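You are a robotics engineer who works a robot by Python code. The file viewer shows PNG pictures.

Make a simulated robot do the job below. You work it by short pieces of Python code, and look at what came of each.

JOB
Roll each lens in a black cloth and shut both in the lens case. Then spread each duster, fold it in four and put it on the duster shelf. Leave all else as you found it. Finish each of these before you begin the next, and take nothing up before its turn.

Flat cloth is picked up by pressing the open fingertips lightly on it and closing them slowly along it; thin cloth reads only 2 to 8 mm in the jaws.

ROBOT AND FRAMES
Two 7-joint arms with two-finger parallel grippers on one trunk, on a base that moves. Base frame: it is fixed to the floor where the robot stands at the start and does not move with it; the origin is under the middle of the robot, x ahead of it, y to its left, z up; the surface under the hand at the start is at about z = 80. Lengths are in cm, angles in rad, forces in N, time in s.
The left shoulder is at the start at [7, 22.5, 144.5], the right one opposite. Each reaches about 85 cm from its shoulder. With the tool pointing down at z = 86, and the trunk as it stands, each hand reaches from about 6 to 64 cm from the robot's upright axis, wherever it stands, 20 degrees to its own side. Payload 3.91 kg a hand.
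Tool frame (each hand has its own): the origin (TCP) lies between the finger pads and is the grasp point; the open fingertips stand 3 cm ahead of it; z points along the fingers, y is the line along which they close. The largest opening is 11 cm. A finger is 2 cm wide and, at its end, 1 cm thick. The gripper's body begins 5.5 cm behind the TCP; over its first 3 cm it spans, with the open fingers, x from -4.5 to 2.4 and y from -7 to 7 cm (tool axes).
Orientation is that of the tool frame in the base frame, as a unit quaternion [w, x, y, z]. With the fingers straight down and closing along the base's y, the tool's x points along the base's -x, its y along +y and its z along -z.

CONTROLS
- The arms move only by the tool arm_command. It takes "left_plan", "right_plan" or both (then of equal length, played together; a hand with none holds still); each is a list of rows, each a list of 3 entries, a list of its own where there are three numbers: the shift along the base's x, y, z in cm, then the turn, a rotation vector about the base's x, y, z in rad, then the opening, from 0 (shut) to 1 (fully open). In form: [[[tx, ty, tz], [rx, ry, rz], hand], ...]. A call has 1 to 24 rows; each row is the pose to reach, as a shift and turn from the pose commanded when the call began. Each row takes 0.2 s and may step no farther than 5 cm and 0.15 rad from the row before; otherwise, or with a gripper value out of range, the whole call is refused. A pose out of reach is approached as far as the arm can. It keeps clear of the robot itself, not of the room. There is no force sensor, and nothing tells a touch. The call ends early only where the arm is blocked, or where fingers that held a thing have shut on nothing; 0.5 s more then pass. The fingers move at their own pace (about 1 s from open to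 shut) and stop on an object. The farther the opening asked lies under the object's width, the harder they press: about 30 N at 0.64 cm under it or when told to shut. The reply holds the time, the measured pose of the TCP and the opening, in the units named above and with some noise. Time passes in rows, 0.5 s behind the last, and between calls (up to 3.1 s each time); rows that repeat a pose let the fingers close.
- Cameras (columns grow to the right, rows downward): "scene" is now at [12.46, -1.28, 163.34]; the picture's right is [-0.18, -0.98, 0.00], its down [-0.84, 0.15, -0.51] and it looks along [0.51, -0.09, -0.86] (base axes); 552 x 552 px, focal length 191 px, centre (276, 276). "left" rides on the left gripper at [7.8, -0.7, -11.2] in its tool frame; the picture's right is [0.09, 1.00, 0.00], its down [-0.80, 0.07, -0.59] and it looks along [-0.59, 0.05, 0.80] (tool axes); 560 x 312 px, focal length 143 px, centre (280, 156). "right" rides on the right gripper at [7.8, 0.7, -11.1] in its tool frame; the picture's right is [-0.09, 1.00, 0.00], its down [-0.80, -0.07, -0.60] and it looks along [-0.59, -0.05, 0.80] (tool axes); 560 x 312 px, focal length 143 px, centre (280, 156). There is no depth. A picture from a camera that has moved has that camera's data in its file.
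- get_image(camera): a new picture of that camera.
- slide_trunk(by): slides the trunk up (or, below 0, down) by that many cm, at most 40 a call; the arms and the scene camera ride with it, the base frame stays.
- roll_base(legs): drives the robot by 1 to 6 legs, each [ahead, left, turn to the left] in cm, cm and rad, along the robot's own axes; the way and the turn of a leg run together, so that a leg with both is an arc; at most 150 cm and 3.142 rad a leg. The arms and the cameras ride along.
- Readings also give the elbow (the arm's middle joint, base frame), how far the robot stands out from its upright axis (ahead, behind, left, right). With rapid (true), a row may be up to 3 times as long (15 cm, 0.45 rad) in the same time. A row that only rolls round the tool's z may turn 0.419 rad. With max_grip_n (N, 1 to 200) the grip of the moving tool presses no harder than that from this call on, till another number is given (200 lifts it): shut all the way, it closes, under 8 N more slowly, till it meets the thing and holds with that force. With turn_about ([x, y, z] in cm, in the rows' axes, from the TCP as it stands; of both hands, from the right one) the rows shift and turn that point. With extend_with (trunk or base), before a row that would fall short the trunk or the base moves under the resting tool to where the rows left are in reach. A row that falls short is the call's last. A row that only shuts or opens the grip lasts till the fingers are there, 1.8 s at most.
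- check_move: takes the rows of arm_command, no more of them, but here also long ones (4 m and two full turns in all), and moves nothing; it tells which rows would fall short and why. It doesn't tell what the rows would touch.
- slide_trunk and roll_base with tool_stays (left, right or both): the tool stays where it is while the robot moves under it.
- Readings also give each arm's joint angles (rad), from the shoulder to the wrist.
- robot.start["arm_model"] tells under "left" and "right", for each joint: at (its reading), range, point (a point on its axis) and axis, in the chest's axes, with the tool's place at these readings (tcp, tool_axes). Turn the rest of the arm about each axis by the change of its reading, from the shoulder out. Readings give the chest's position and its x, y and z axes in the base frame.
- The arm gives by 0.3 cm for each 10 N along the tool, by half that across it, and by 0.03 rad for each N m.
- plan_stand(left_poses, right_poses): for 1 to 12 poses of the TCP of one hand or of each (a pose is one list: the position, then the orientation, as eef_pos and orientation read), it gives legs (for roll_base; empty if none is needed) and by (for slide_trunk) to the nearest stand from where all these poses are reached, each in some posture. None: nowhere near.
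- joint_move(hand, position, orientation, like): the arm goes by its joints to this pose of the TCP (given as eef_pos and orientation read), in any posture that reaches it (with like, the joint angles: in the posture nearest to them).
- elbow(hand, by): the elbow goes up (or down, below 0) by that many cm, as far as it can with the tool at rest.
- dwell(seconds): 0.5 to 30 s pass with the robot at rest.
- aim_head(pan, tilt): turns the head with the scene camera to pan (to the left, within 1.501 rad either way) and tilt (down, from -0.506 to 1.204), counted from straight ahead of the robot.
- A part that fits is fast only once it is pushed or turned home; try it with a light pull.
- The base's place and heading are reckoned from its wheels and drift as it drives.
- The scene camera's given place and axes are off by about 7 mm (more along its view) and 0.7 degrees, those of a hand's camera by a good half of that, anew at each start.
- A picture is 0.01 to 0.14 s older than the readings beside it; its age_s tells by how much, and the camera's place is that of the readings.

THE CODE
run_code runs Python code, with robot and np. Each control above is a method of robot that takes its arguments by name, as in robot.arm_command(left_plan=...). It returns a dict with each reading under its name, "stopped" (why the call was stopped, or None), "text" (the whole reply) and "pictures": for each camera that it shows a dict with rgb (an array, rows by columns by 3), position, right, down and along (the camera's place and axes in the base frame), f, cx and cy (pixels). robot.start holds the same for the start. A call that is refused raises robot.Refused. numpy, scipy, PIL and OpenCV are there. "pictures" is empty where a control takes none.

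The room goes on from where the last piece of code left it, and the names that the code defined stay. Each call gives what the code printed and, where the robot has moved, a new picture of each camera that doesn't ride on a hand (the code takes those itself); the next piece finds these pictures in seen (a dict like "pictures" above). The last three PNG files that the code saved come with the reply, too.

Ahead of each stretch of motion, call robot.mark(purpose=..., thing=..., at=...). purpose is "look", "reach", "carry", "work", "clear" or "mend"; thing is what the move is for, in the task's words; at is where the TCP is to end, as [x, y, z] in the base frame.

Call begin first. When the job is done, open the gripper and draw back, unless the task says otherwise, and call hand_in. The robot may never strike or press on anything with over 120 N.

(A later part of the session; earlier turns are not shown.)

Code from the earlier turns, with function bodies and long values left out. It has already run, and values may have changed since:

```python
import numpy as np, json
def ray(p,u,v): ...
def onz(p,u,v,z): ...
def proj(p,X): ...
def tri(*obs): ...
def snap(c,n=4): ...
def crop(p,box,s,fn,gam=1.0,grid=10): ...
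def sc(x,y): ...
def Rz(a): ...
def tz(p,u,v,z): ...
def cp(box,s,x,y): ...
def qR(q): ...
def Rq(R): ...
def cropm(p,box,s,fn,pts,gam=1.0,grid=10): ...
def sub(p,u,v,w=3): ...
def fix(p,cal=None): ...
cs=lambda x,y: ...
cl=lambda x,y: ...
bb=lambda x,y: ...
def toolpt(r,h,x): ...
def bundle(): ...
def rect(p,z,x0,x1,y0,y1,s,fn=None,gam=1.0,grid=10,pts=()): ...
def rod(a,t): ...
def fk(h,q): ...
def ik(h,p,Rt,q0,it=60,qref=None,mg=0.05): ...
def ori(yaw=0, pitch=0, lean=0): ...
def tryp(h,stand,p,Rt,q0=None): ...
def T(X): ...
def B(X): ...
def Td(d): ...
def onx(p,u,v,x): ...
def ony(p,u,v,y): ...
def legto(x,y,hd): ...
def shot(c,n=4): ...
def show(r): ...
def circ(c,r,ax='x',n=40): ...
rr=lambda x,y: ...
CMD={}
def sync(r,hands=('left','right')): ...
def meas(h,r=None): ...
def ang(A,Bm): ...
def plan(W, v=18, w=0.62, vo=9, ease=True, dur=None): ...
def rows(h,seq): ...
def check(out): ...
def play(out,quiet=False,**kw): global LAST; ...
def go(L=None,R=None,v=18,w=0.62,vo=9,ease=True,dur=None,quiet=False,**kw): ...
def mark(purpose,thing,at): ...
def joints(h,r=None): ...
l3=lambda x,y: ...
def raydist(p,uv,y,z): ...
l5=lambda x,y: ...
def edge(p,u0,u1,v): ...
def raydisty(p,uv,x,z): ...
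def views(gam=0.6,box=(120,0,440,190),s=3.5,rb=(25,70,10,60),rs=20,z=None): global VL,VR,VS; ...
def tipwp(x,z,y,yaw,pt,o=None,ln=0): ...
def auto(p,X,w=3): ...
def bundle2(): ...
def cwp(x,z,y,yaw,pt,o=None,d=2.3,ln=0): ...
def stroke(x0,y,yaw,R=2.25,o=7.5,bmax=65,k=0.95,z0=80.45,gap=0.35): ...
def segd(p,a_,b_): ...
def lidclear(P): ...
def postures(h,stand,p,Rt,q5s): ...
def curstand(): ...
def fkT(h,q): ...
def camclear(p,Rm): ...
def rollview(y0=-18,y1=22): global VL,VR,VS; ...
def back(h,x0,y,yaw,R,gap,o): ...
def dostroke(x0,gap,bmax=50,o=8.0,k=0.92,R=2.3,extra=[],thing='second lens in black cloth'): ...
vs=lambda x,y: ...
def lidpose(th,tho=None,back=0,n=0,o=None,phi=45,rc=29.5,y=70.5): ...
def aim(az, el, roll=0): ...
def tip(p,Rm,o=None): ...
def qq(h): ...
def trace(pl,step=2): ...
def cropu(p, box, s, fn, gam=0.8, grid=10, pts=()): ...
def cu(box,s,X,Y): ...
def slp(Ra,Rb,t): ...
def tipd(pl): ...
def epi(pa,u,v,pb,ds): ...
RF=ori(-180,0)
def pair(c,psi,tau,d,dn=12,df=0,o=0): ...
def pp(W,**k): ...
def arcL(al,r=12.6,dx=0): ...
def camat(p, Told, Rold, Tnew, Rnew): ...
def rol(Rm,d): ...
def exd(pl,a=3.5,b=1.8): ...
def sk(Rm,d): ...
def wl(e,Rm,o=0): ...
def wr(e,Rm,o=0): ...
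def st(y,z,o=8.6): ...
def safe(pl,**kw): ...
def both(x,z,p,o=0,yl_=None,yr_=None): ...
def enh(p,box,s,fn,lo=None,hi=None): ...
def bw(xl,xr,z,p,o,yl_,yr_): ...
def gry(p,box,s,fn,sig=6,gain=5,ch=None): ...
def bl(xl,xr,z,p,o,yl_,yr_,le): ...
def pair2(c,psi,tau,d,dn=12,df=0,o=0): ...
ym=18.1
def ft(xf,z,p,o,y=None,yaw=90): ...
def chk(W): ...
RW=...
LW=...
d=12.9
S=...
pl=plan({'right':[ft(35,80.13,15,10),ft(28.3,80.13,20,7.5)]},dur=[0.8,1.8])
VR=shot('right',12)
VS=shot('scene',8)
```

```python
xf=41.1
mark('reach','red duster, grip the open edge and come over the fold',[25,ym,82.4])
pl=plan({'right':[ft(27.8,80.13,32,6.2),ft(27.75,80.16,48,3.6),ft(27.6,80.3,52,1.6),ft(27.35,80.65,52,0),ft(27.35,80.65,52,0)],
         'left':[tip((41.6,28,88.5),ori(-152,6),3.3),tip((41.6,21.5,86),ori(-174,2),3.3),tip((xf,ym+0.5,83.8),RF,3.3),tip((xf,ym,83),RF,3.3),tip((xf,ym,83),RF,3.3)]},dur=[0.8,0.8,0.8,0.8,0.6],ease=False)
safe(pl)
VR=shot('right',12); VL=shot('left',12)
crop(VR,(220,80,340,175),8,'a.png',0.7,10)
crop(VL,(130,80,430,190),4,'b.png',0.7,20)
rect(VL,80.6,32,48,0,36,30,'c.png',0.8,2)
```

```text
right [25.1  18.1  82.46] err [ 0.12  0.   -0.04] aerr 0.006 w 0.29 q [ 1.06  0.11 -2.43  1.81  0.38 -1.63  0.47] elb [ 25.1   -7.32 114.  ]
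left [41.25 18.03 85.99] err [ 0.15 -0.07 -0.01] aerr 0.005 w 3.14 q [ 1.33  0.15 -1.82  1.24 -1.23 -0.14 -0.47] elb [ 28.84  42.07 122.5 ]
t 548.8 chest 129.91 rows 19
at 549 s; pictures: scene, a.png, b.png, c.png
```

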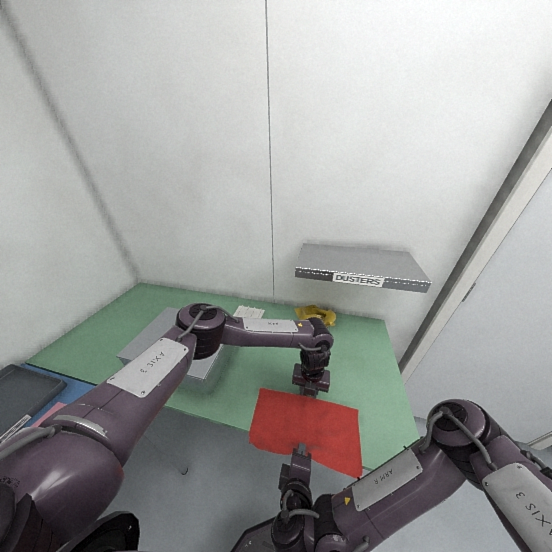

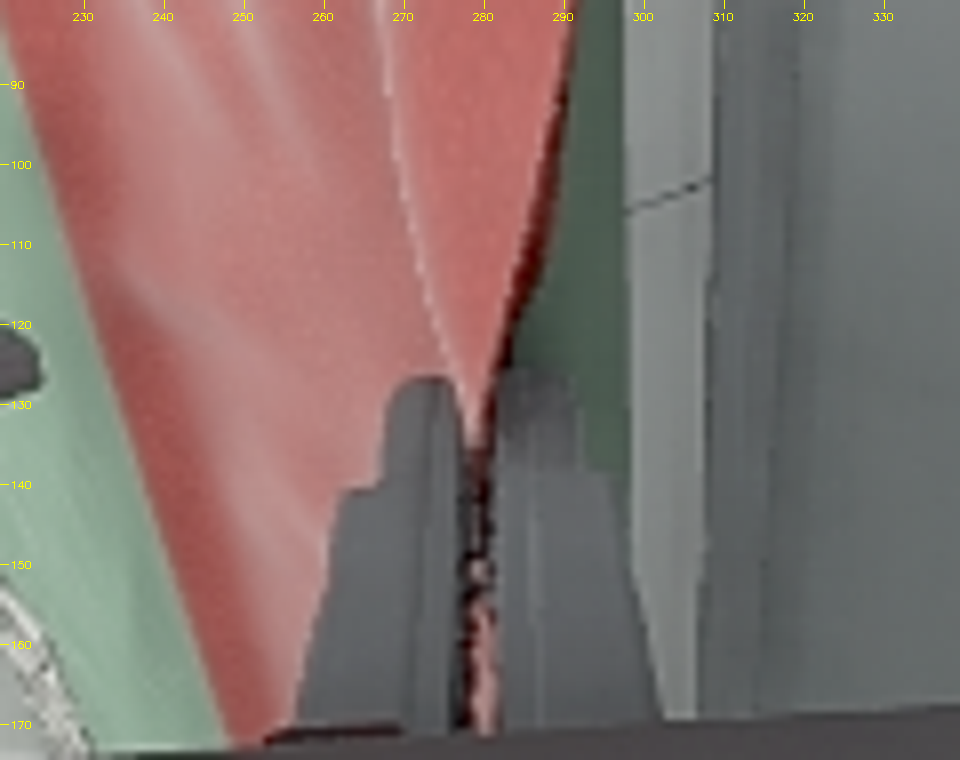

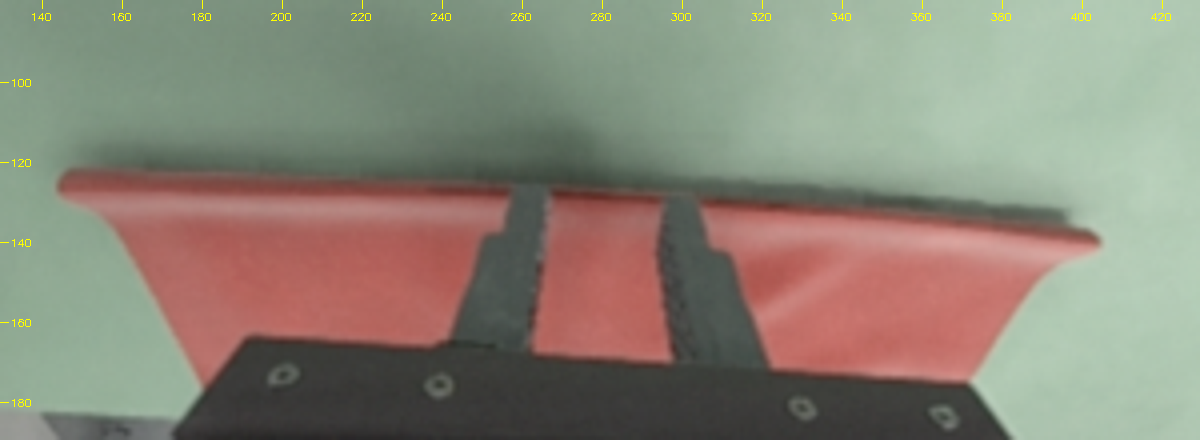

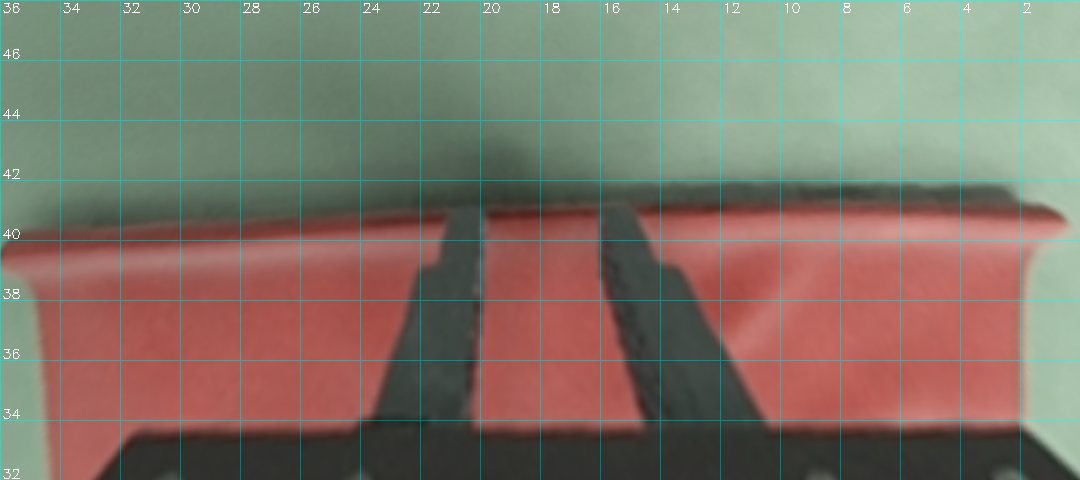

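```python
xf=40.1;yf=18.25
mark('reach','red duster, middle of the fold edge',[xf,yf,83])
pl=plan({'left':[tip((xf+0.1,yf,82.4),RF,3.3),tip((xf,yf,80.0),RF,3.3),tip((xf,yf,80.0),RF,0),tip((xf,yf,80.0),RF,0)]},dur=[0.4,0.8,1.8,0.6],ease=False)
safe(pl)
VR=shot('right',12); VL=shot('left',12)
crop(VR,(200,60,340,175),8,'a.png',0.7,10)
crop(VL,(130,80,430,190),4,'b.png',0.7,20)
```

```text
left [40.25 18.13 83.21] err [ 0.15 -0.12  0.21] aerr 0.004 w 0.26 q [ 1.28  0.14 -1.85  1.21 -1.17 -0.16 -0.49] elb [ 28.39  41.86 120.9 ]
t 552.9 chest 129.92 rows 18
at 553 s; pictures: scene, a.png, b.png
```

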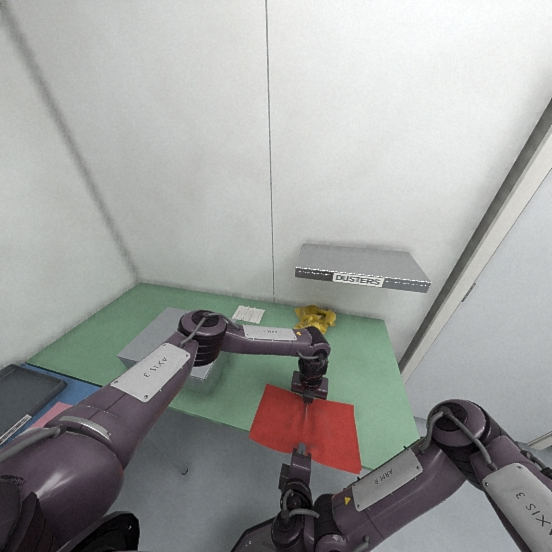

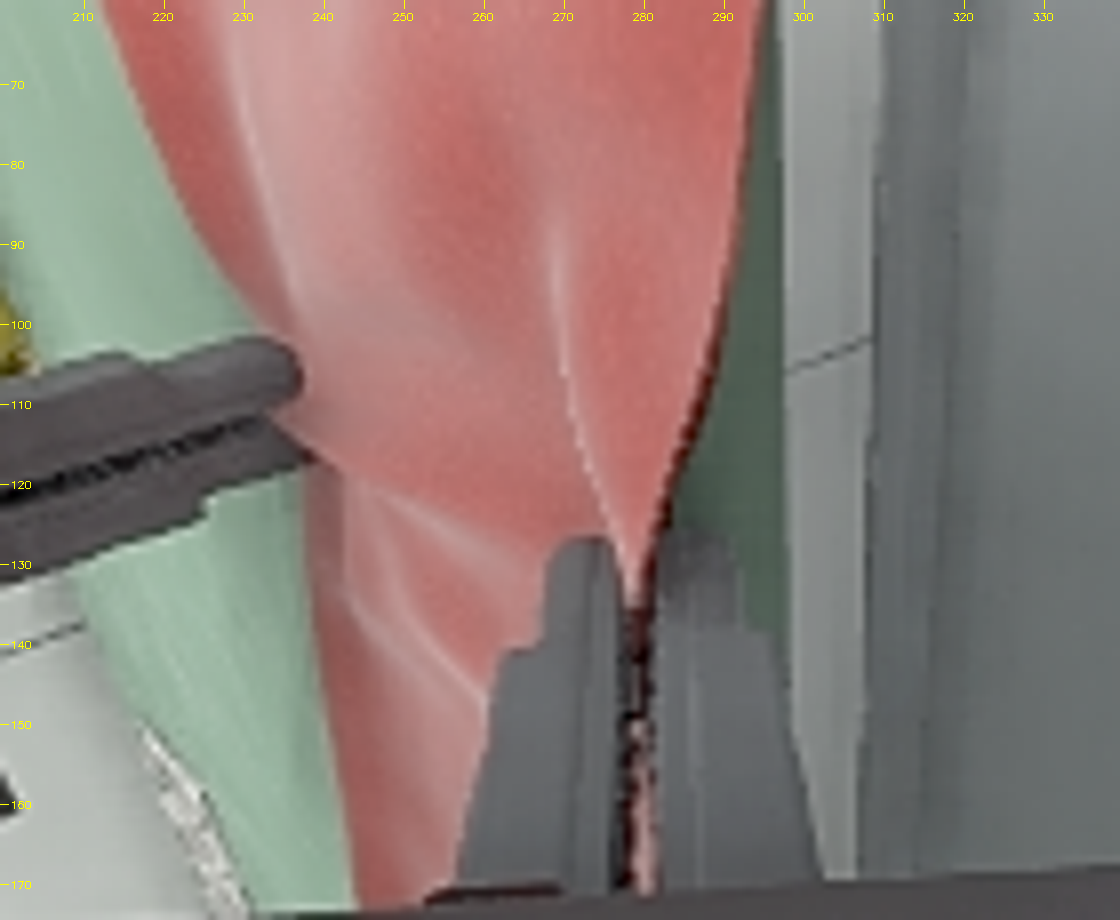

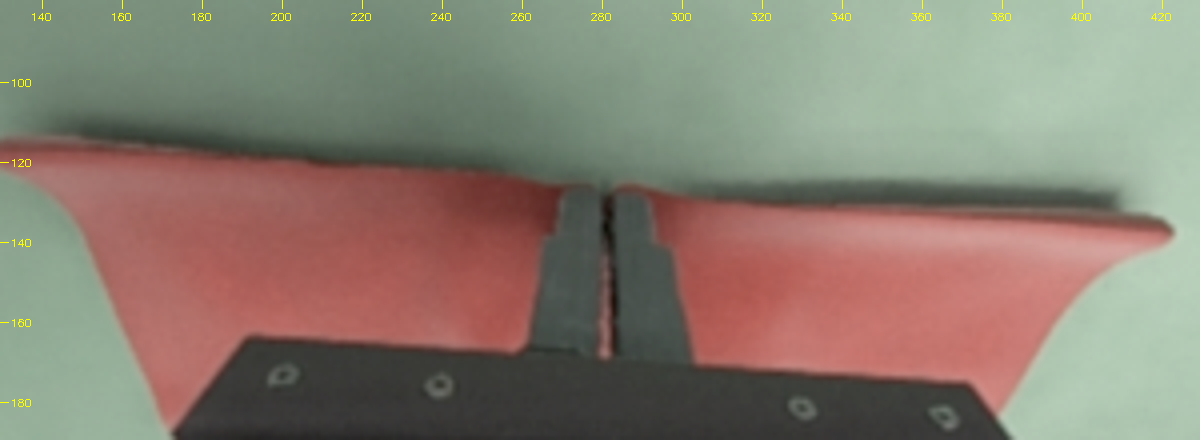

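```python
d=12.8
def pair2(c,psi,tau,d,dn=12,df=0,o=0,dz=1.0):
    Z=Rz(np.radians(psi));c=np.array(c,float);a=Z[:,0]*d/2;u=-(Z@ori(0,0,-tau))[:,2]
    return tip(c+a,Z@ori(-180,-df,-tau),o),tip(c-a+u*dz,Z@ori(90,dn,-tau),o)
S=[pair2((34.2,18.2,82.5),0,0,d,47,0,dz=0.8),pair2((35.5,18.2,87),0,0,d,38,0),pair2((37.5,18.2,93),0,0,d,28,0),pair2((39.5,18,98),4,2,d,22,0),pair2((41.5,17,99),30,10,d,22,0),pair2((44,16.5,103),70,32,d,18,5),pair2((48,16.5,119),90,62,d,12,10),pair2((55,16.5,137),90,72,d,12,10)]
print(check(pp(S,v=12)))
mark('work','red duster, second fold: lift the middle',[42,18.2,90])
safe(pp(S[:2],v=7))
VR=shot('right',6); VL=shot('left',6); VS=shot('scene',6)
crop(VR,(200,20,400,175),5.5,'a.png',0.7,20)
crop(VL,(130,50,430,190),4,'b.png',0.7,20)
crop(VS,(230,350,390,490),7,'c.png',0.7,20)
```

```text
every row is in reach
left [42.07 18.1  89.98] err [ 0.17 -0.1  -0.02] aerr 0.004 w 0.26 q [ 1.4   0.17 -1.77  1.28 -1.3  -0.1  -0.45] elb [ 29.17  42.78 124.3 ]
right [27.39 18.15 90.29] err [ 0.14 -0.05 -0.07] aerr 0.003 w 0.29 q [ 0.78  0.47 -1.8   2.07  0.25 -1.59 -0.05] elb [ 18.6  -17.22 109.8 ]
t 554.9 chest 129.91 rows 8
at 555 s; pictures: scene, a.png, b.png, c.png
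```

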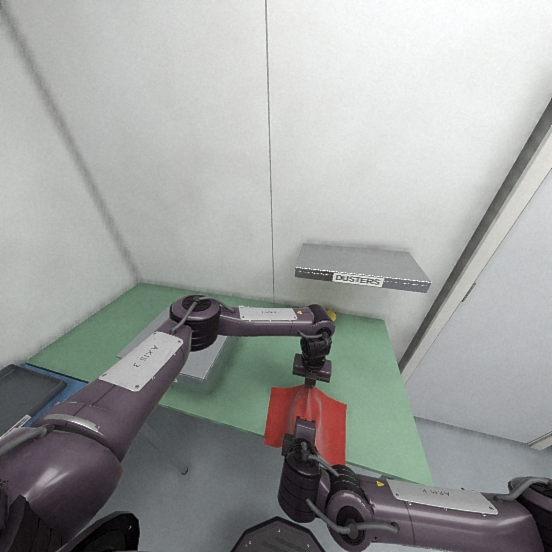

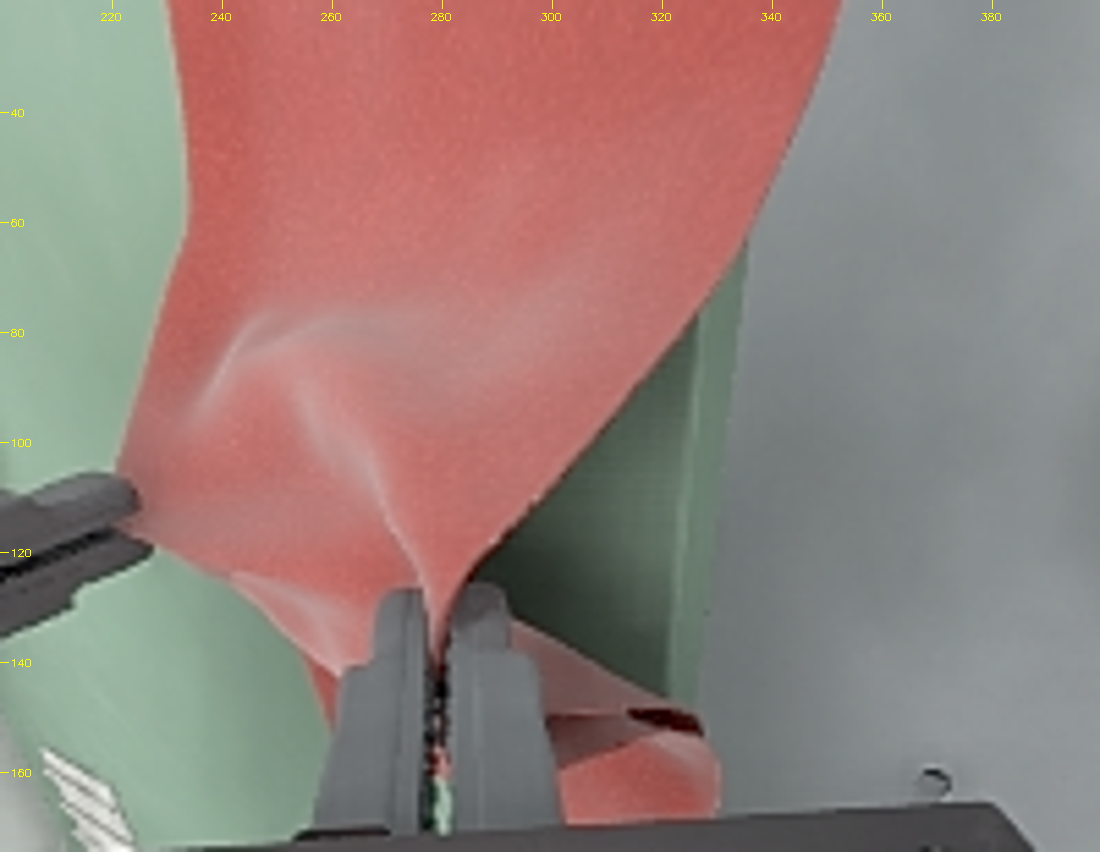

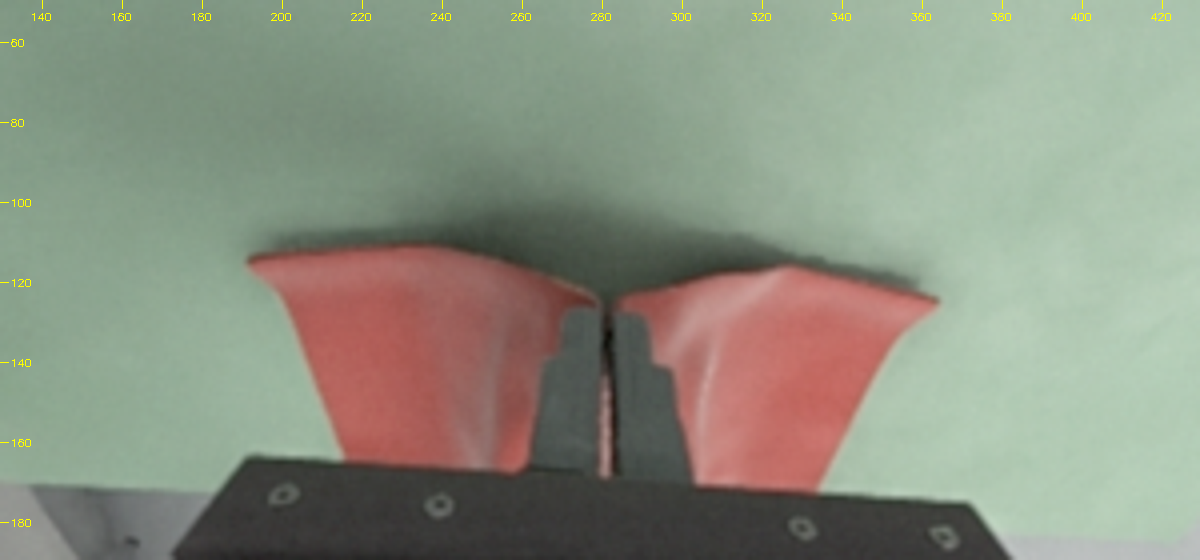

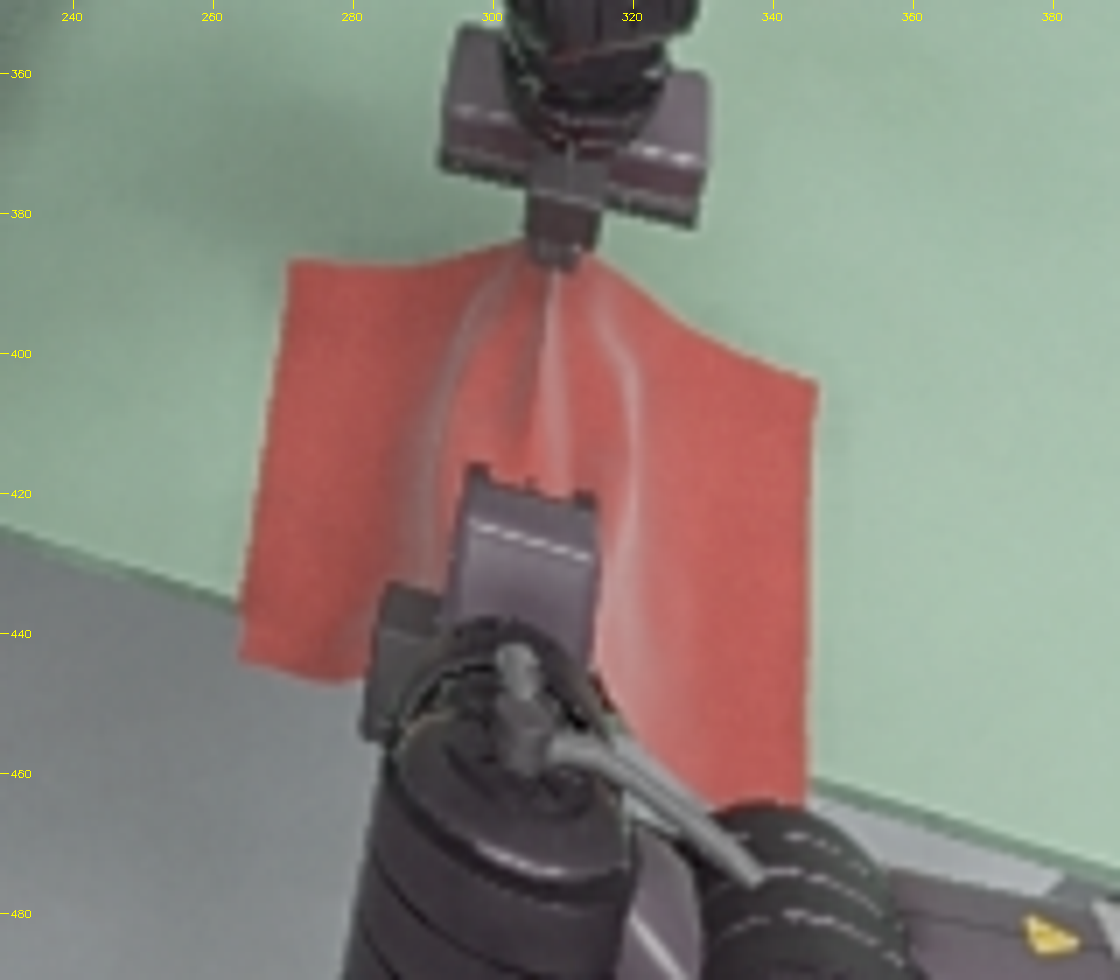

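```python
mark('work','red duster, second fold: let the halves hang together',[46,23,105])
S=[pair2((37.5,18.2,93),0,0,d,34,0),pair2((39.5,18,98.2),4,2,d,30,0),pair2((41.5,17,99.5),30,10,d,26,0),pair2((44,16.5,103),70,28,d,20,5),pair2((46,16.5,108),90,45,d,16,8)]
safe(pp(S,v=9,w=0.5))
VR=shot('right',3); VL=shot('left',3); VS=shot('scene',3)
crop(VR,(140,0,440,200),4,'a.png',0.7,20)
crop(VL,(100,0,400,200),4,'b.png',0.7,20)
crop(VS,(230,280,390,440),7,'c.png',0.7,20)
```

```text
left [ 44.1   23.33 110.05] err [ 0.2   0.01 -0.05] aerr 0.003 w 0.26 q [ 1.72  0.64 -1.7   2.12 -1.21 -0.68  1.34] elb [ 24.88  55.9  133.4 ]
right [ 43.37   9.26 110.65] err [ 0.12 -0.01 -0.1 ] aerr 0.006 w 0.29 q [ 0.04 -0.15 -0.23  2.25 -0.15 -1.52 -2.92] elb [  2.9   -0.29 100.4 ]
t 561.5 chest 129.86 rows 26
at 562 s; pictures: scene, a.png, b.png, c.png
```

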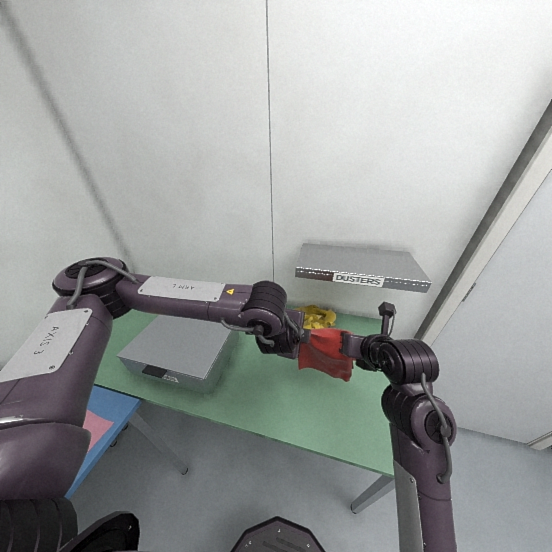

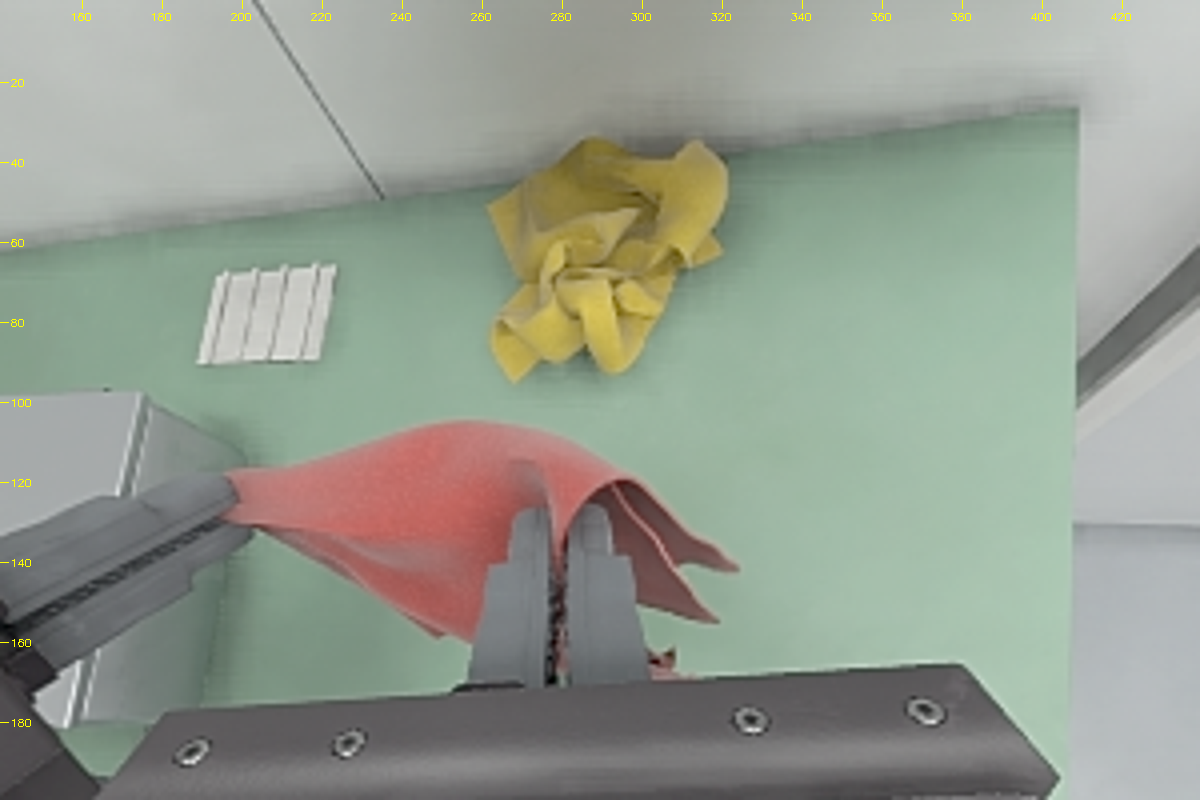

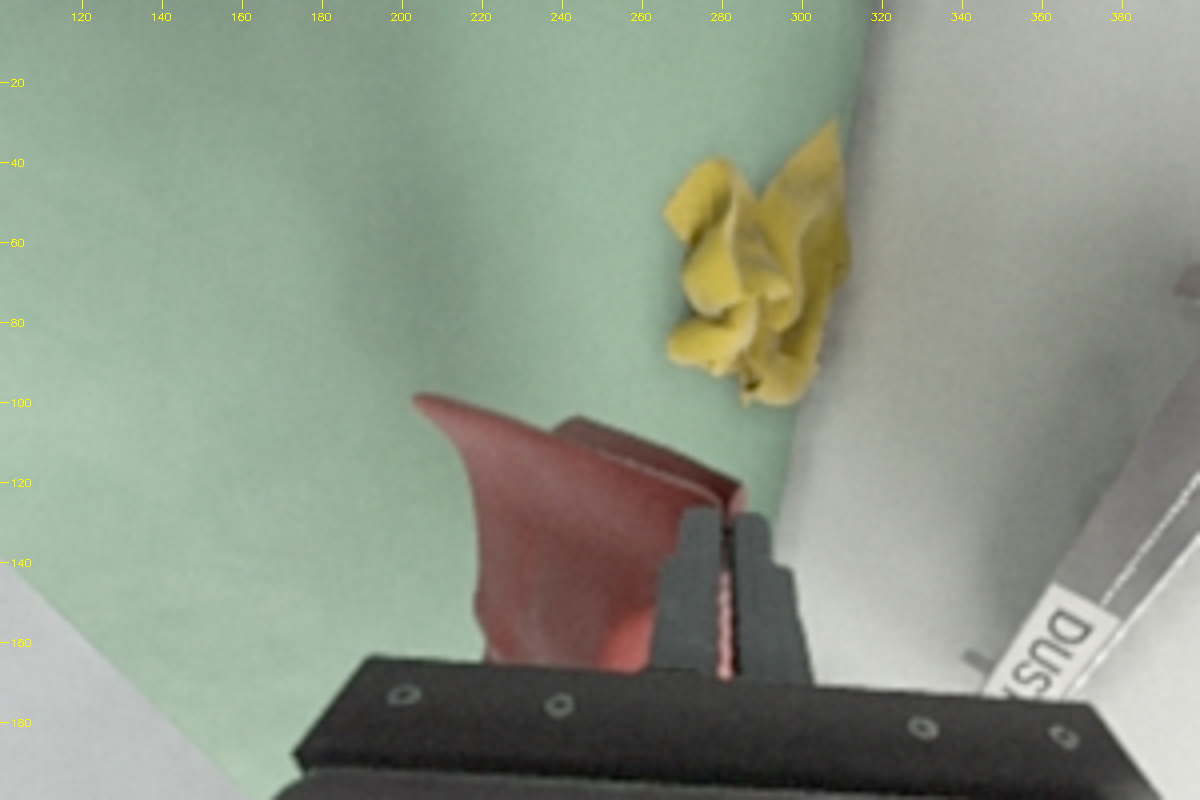

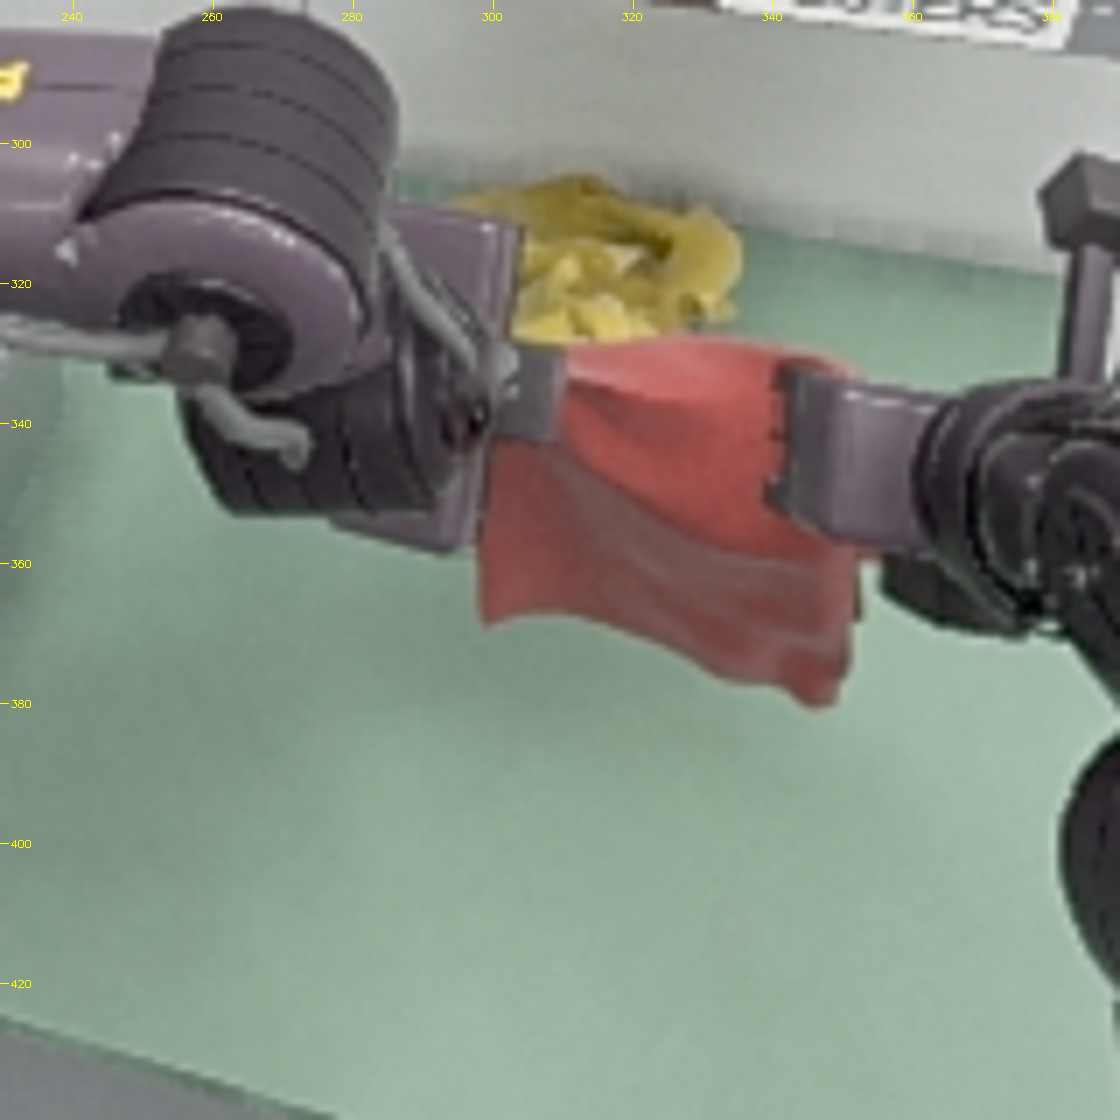

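```python
VR=shot('right',6); VL=shot('left',6); VS=shot('scene',6)
crop(VR,(185,95,335,180),8,'a.png',0.7,10)
crop(VL,(190,85,310,175),9,'b.png',0.7,10)
crop(VS,(288,320,368,392),13,'c.png',0.7,10)
for h in CMD: print(h,CMD[h][0]+3*CMD[h][1][:,2])
```

```text
left [ 46.   22.9 108. ]
right [ 45.29  10.1  108.71]
at 562 s; pictures: a.png, b.png, c.png
```

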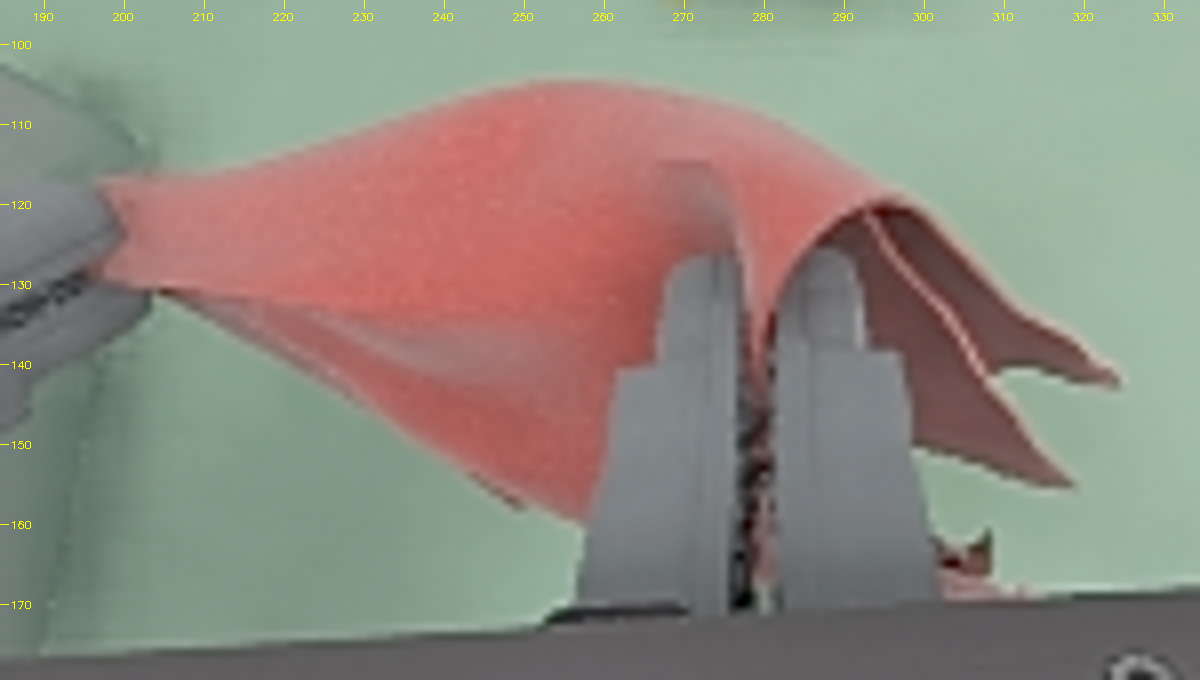

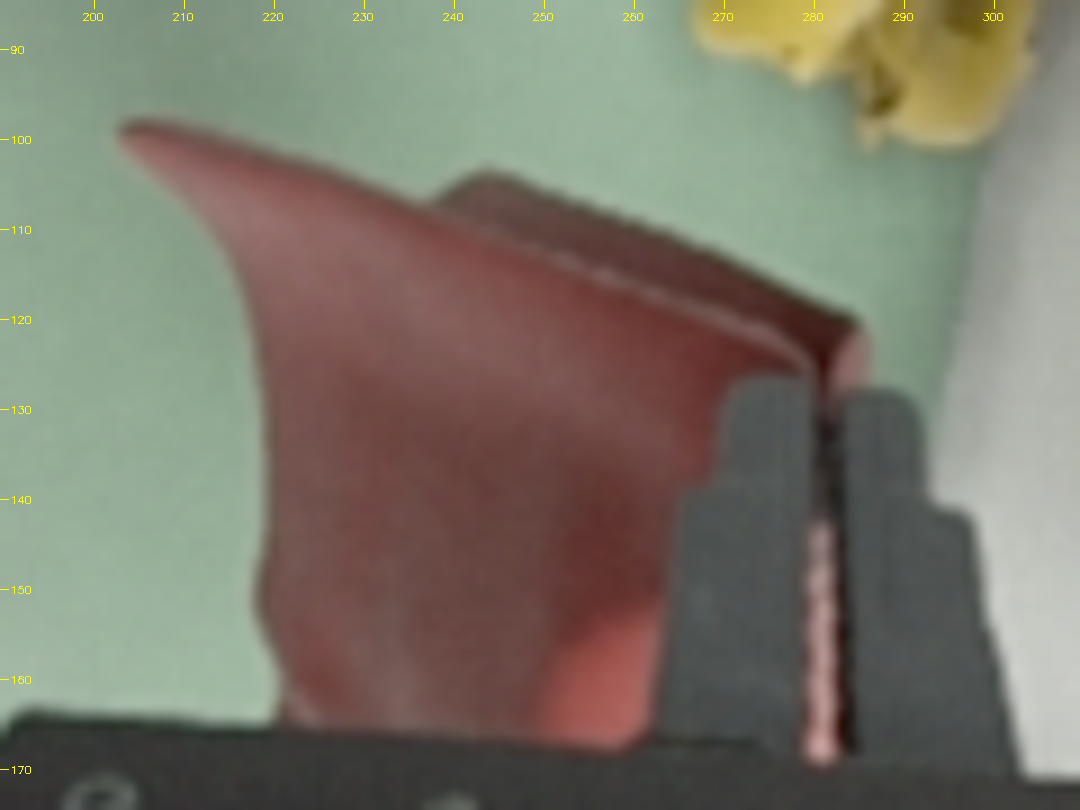

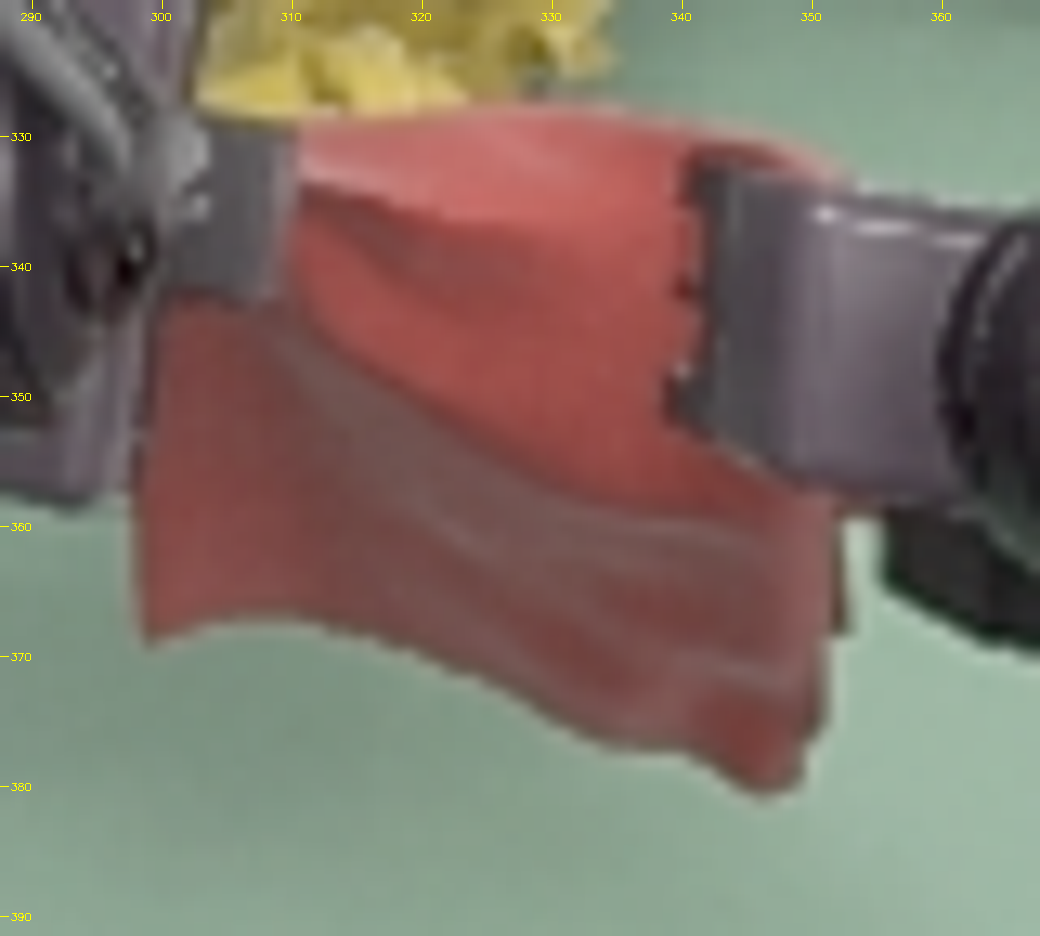

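```python
for nm,obs in [('near half, fold corner',[(VL,203,99),(VS,299,369),(VR,250,158)]),('near half fold corner 2',[(VL,203,99),(VS,299,369)]),('far half, fold corner',[(VL,244,104),(VR,228,135)])]:
    X,e=tri(*obs);print(nm,np.round(T(X),1),e)
for u,v in [(324.5,142.5),(319,155.5),(308,161.5),(313,169)]:
    print((u,v),[np.round(tz(VR,u,v,z),1) for z in (91,93,95)])
print([np.round(tz(VS,346,381,z),1) for z in (91,93,95)])
print([np.round(ony(VL,244,104,y),1) for y in (23,24,25)])
```

```text
near half, fold corner [43.7 22.1 92.1] [array([ 0.4, -0.3]), array([0.2, 0.2]), array([-0.2,  0.1])]
near half fold corner 2 [43.6 22.2 92.3] [array([0.2, 0.1]), array([-0. ,  0.1])]
far half, fold corner [46.9 23.5 99.7] [array([ 1.9, -0.6]), array([0.4, 1.4])]
(324.5, 142.5) [array([49.2,  5.1, 91. ]), array([48.7,  5.2, 93. ]), array([48.2,  5.2, 95. ])]
(319, 155.5) [array([46.2,  6. , 91. ]), array([45.9,  6. , 93. ]), array([45.6,  6. , 95. ])]
(308, 161.5) [array([44.6,  8.2, 91. ]), array([44.4,  8.1, 93. ]), array([44.2,  7.9, 95. ])]
(313, 169) [array([43.1,  7. , 91. ]), array([42.9,  6.9, 93. ]), array([42.8,  6.8, 95. ])]
[array([44.,  7., 91.]), array([42.8,  7.4, 93. ]), array([41.6,  7.8, 95. ])]
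[array([47.1, 23. , 98.9]), array([ 46. ,  24. , 100.7]), array([ 44.8,  25. , 102.5])]
at 562 s; pictures: none, as the robot has not moved
```

```python
d=13.4
for zs in (135,140):
  q={h:qq(h) for h in('left','right')}
  for w in [pair2((60,16.5,124),90,55,d,16,8),pair2((70,16.5,123),90,50,d,16,8),pair2((83.5,16.5,120.3),90,38,d,16,8)]:
    out=[]
    for i,h in enumerate(('left','right')):
        r=tryp(h,(10,17.2,-0.008,zs),w[i][0],w[i][1],q[h]);q[h]=r[0];out.append((np.round(r[0],2).tolist(),round(float(r[1]),1),round(float(r[2]),2),np.round(r[3][3]).tolist()))
    print(zs,out)
# the same moves relative to the robot as it stands (base +17, trunk +5 or +10)
for dzs in (5,10):
    S=[pair2((43,16.5,124-dzs),90,55,d,16,8),pair2((53,16.5,123-dzs),90,50,d,16,8),pair2((66.5,16.5,120.3-dzs),90,38,d,16,8)]
    print(dzs,check(pp(S,v=12)))
VS=shot('scene',12);rect(VS,118.4,60,92,-20,35,18,'c.png',0.9,5)
```

```text
135 [([2.11, 0.61, -1.76, 2.32, -1.34, -0.55, 1.65], 0.0, 0.0, [39.0, 55.0, 148.0]), ([0.14, -0.34, -0.15, 2.43, -0.59, -1.68, -2.7], 0.0, 0.0, [23.0, 5.0, 107.0])]
135 [([1.52, 0.6, -1.22, 1.89, -1.41, -0.7, 1.05], 0.0, 0.0, [43.0, 55.0, 135.0]), ([0.44, -0.35, -0.0, 2.04, -0.56, -1.64, -2.73], 0.0, 0.0, [30.0, 5.0, 110.0])]
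135 [([0.96, -0.11, -0.09, 1.22, -0.78, -1.49, -0.67], 0.0, 0.0, [42.0, 36.0, 120.0]), ([1.16, 0.13, -0.32, 1.07, -1.36, -1.02, -1.56], 0.0, 0.0, [45.0, -9.0, 125.0])]
140 [([1.86, 0.62, -1.71, 2.31, -1.39, -0.76, 1.61], 0.0, 0.0, [42.0, 55.0, 147.0]), ([0.06, -0.35, -0.02, 2.4, -1.07, -1.52, -2.34], 0.0, 0.0, [20.0, 5.0, 112.0])]
140 [([1.26, 0.6, -1.08, 1.9, -1.36, -0.87, 0.9], 0.0, 0.0, [42.0, 55.0, 133.0]), ([0.47, -0.32, 0.14, 1.94, -1.4, -1.52, -2.01], 0.0, 0.0, [31.0, 4.0, 115.0])]
140 [([0.89, -0.04, -0.19, 1.22, -0.76, -1.37, -0.62], 0.0, 0.0, [41.0, 38.0, 123.0]), ([1.06, 0.18, -0.41, 1.13, -1.23, -0.95, -1.62], 0.0, 0.0, [43.0, -10.0, 127.0])]
5 right hand would fall short: row 8, 9, 10, 11, 12, 13, 14, 15, 16, 17 (row 8: the arm would meet the robot's body; short by 0.8 cm and 0.0 rad; another posture of the arm reaches the last pose; with extend_with the robot looks for a place from which the rows are in reach)
10 right hand would fall short: row 7, 8, 9, 10, 11, 12, 13, 14, 15 (row 7: the arm would meet the robot's body; short by 2.7 cm and 0.017 rad; another posture of the arm reaches the last pose; with extend_with the robot looks for a place from which the rows are in reach)
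at 562 s; pictures: scene, c.png
```

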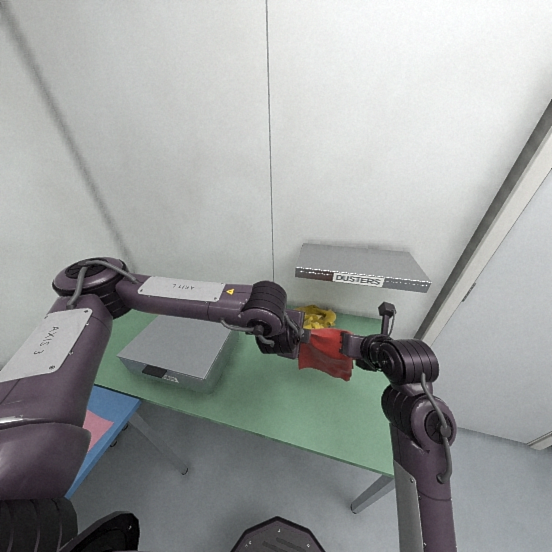

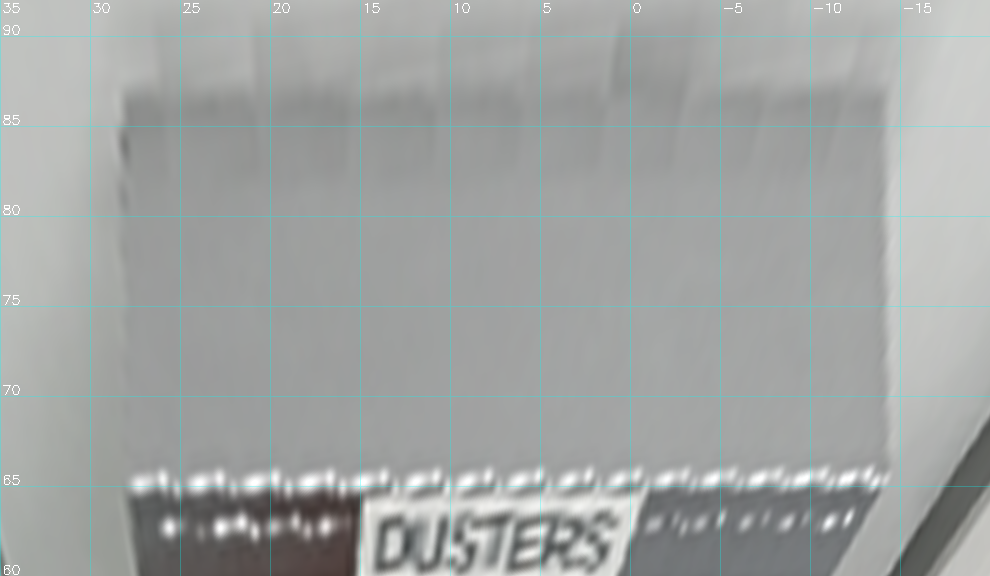

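```python
mark('carry','red duster to the duster shelf',[81,24,122.5])
LAST=robot.elbow(hand='right',by=16);print(LAST['stopped'],qq('right'),T(LAST['right_elbow']),meas('right')[0]-CMD['right'][0],meas('right')[2])
for dzs in (5,10):
    S=[pair2((43,17.5,124-dzs),90,55,d,16,8),pair2((53,17.5,123-dzs),90,50,d,16,8),pair2((66.5,17.5,120.3-dzs),90,38,d,16,8)]
    print(dzs,check(pp(S,v=12)))
    S=[pair2((52,17.5,124-dzs),90,52,d,16,8),pair2((60,17.5,123-dzs),90,48,d,16,8),pair2((66.5,17.5,120.3-dzs),90,38,d,16,8)]
    print(dzs,check(pp(S,v=12)))
```

```text
None [ 0.04 -0.17 -0.22  2.25 -0.16 -1.52 -2.94] [  2.87   0.24 100.5 ] [ 0.17  0.02 -0.04] 0.29
5 right hand would fall short: row 8, 9, 10, 11, 12, 13, 14, 15, 16, 17 (row 8: the arm would meet the robot's body; short by 0.9 cm and 0.0 rad; another posture of the arm reaches the last pose; with extend_with the robot looks for a place from which the rows are in reach)
5 right hand would fall short: row 3, 4, 5, 6, 7, 8, 9, 10, 11, 12, 13, 14 (row 3: the arm would meet the robot's body; short by 1.7 cm and 0.017 rad; another posture of the arm reaches the last pose; with extend_with the robot looks for a place from which the rows are in reach)
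10 right hand would fall short: row 7, 8, 9, 10, 11, 12, 13, 14, 15 (row 7: the arm would meet the robot's body; short by 0.8 cm and 0.0 rad; another posture of the arm reaches the last pose; with extend_with the robot looks for a place from which the rows are in reach)
10 right hand would fall short: row 3, 4, 5, 6, 7, 8, 9, 10, 11, 12 (row 3: the arm would meet the robot's body; short by 2.3 cm and 0.035 rad; another posture of the arm reaches the last pose; with extend_with the robot looks for a place from which the rows are in reach)
at 563 s; pictures: scene
```

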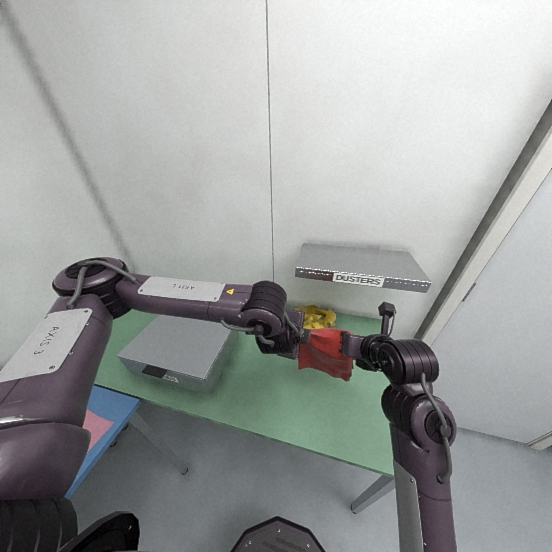

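```python
for dzs in (5,10):
  for cy in (-3.5,5,17.5):
    S=[pair2((46,min(cy,6),112),90,48,d,18,8),pair2((44,min(cy,5),124-dzs),90,52,d,18,8),pair2((53,cy,123-dzs),90,50,d,16,8),pair2((66.5,cy,120.3-dzs),90,38,d,16,8)]
    print(dzs,cy,check(pp(S,v=12)))
# self-motion of the right arm at this pose
```

```text
5 -3.5 left hand would fall short: row 5, 8, 9, 10, 11, 12, 13, 14, 23 (row 5: the arm would meet the other arm; short by 0.4 cm and 0.0 rad; another posture of the arm reaches the last pose; with extend_with the robot looks for a place from which the rows are in reach)
right hand would fall short: row 1, 2, 3, 4, 5, 6, 7, 8, 9, 10, 11, 12, 13, 14, 15, 16, 17, 18, 19, 20, 21, 22 (row 1: the arm would meet the robot's body; short by 1.4 cm and 0.0 rad; another posture of the arm reaches the last pose; with extend_with the robot looks for a place from which the rows are in reach)
5 5 right hand would fall short: row 1, 2, 3, 4, 5, 6, 7, 8, 9, 10, 11, 12, 13, 14, 15, 16, 17, 18, 19, 20 (row 1: the arm would meet the robot's body; short by 1.3 cm and 0.0 rad; another posture of the arm reaches the last pose; with extend_with the robot looks for a place from which the rows are in reach)
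5 17.5 right hand would fall short: row 1, 2, 3, 4, 5, 6, 7, 8, 9, 10, 11, 12, 13, 14, 15, 16, 17, 18, 19, 20, 21, 22, 23 (row 1: the arm would meet the robot's body; short by 1.1 cm and 0.0 rad; another posture of the arm reaches the last pose; with extend_with the robot looks for a place from which the rows are in reach)
10 -3.5 left hand would fall short: row 5, 8, 9, 10, 11, 12, 13, 15, 16, 17, 21 (row 5: the arm would meet the other arm; short by 0.9 cm and 0.0 rad; another posture of the arm reaches the last pose; with extend_with the robot looks for a place from which the rows are in reach)
right hand would fall short: row 1, 2, 3, 4, 5, 6, 7, 8, 9, 10, 11, 12, 13, 14, 15, 16, 17, 18, 19, 20 (row 1: the arm would meet the robot's body; short by 1.5 cm and 0.0 rad; another posture of the arm reaches the last pose; with extend_with the robot looks for a place from which the rows are in reach)
10 5 right hand would fall short: row 1, 2, 3, 4, 5, 6, 7, 8, 9, 10, 11, 12, 13, 14, 15, 16, 17, 18, 19 (row 1: the arm would meet the robot's body; short by 1.3 cm and 0.0 rad; another posture of the arm reaches the last pose; with extend_with the robot looks for a place from which the rows are in reach)
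10 17.5 right hand would fall short: row 1, 2, 3, 4, 5, 6, 7, 8, 9, 10, 11, 12, 13, 14, 15, 16, 17, 18, 19, 20, 21 (row 1: the arm would meet the robot's body; short by 1.1 cm and 0.0 rad; another posture of the arm reaches the last pose; with extend_with the robot looks for a place from which the rows are in reach)
at 563 s; pictures: scene
```

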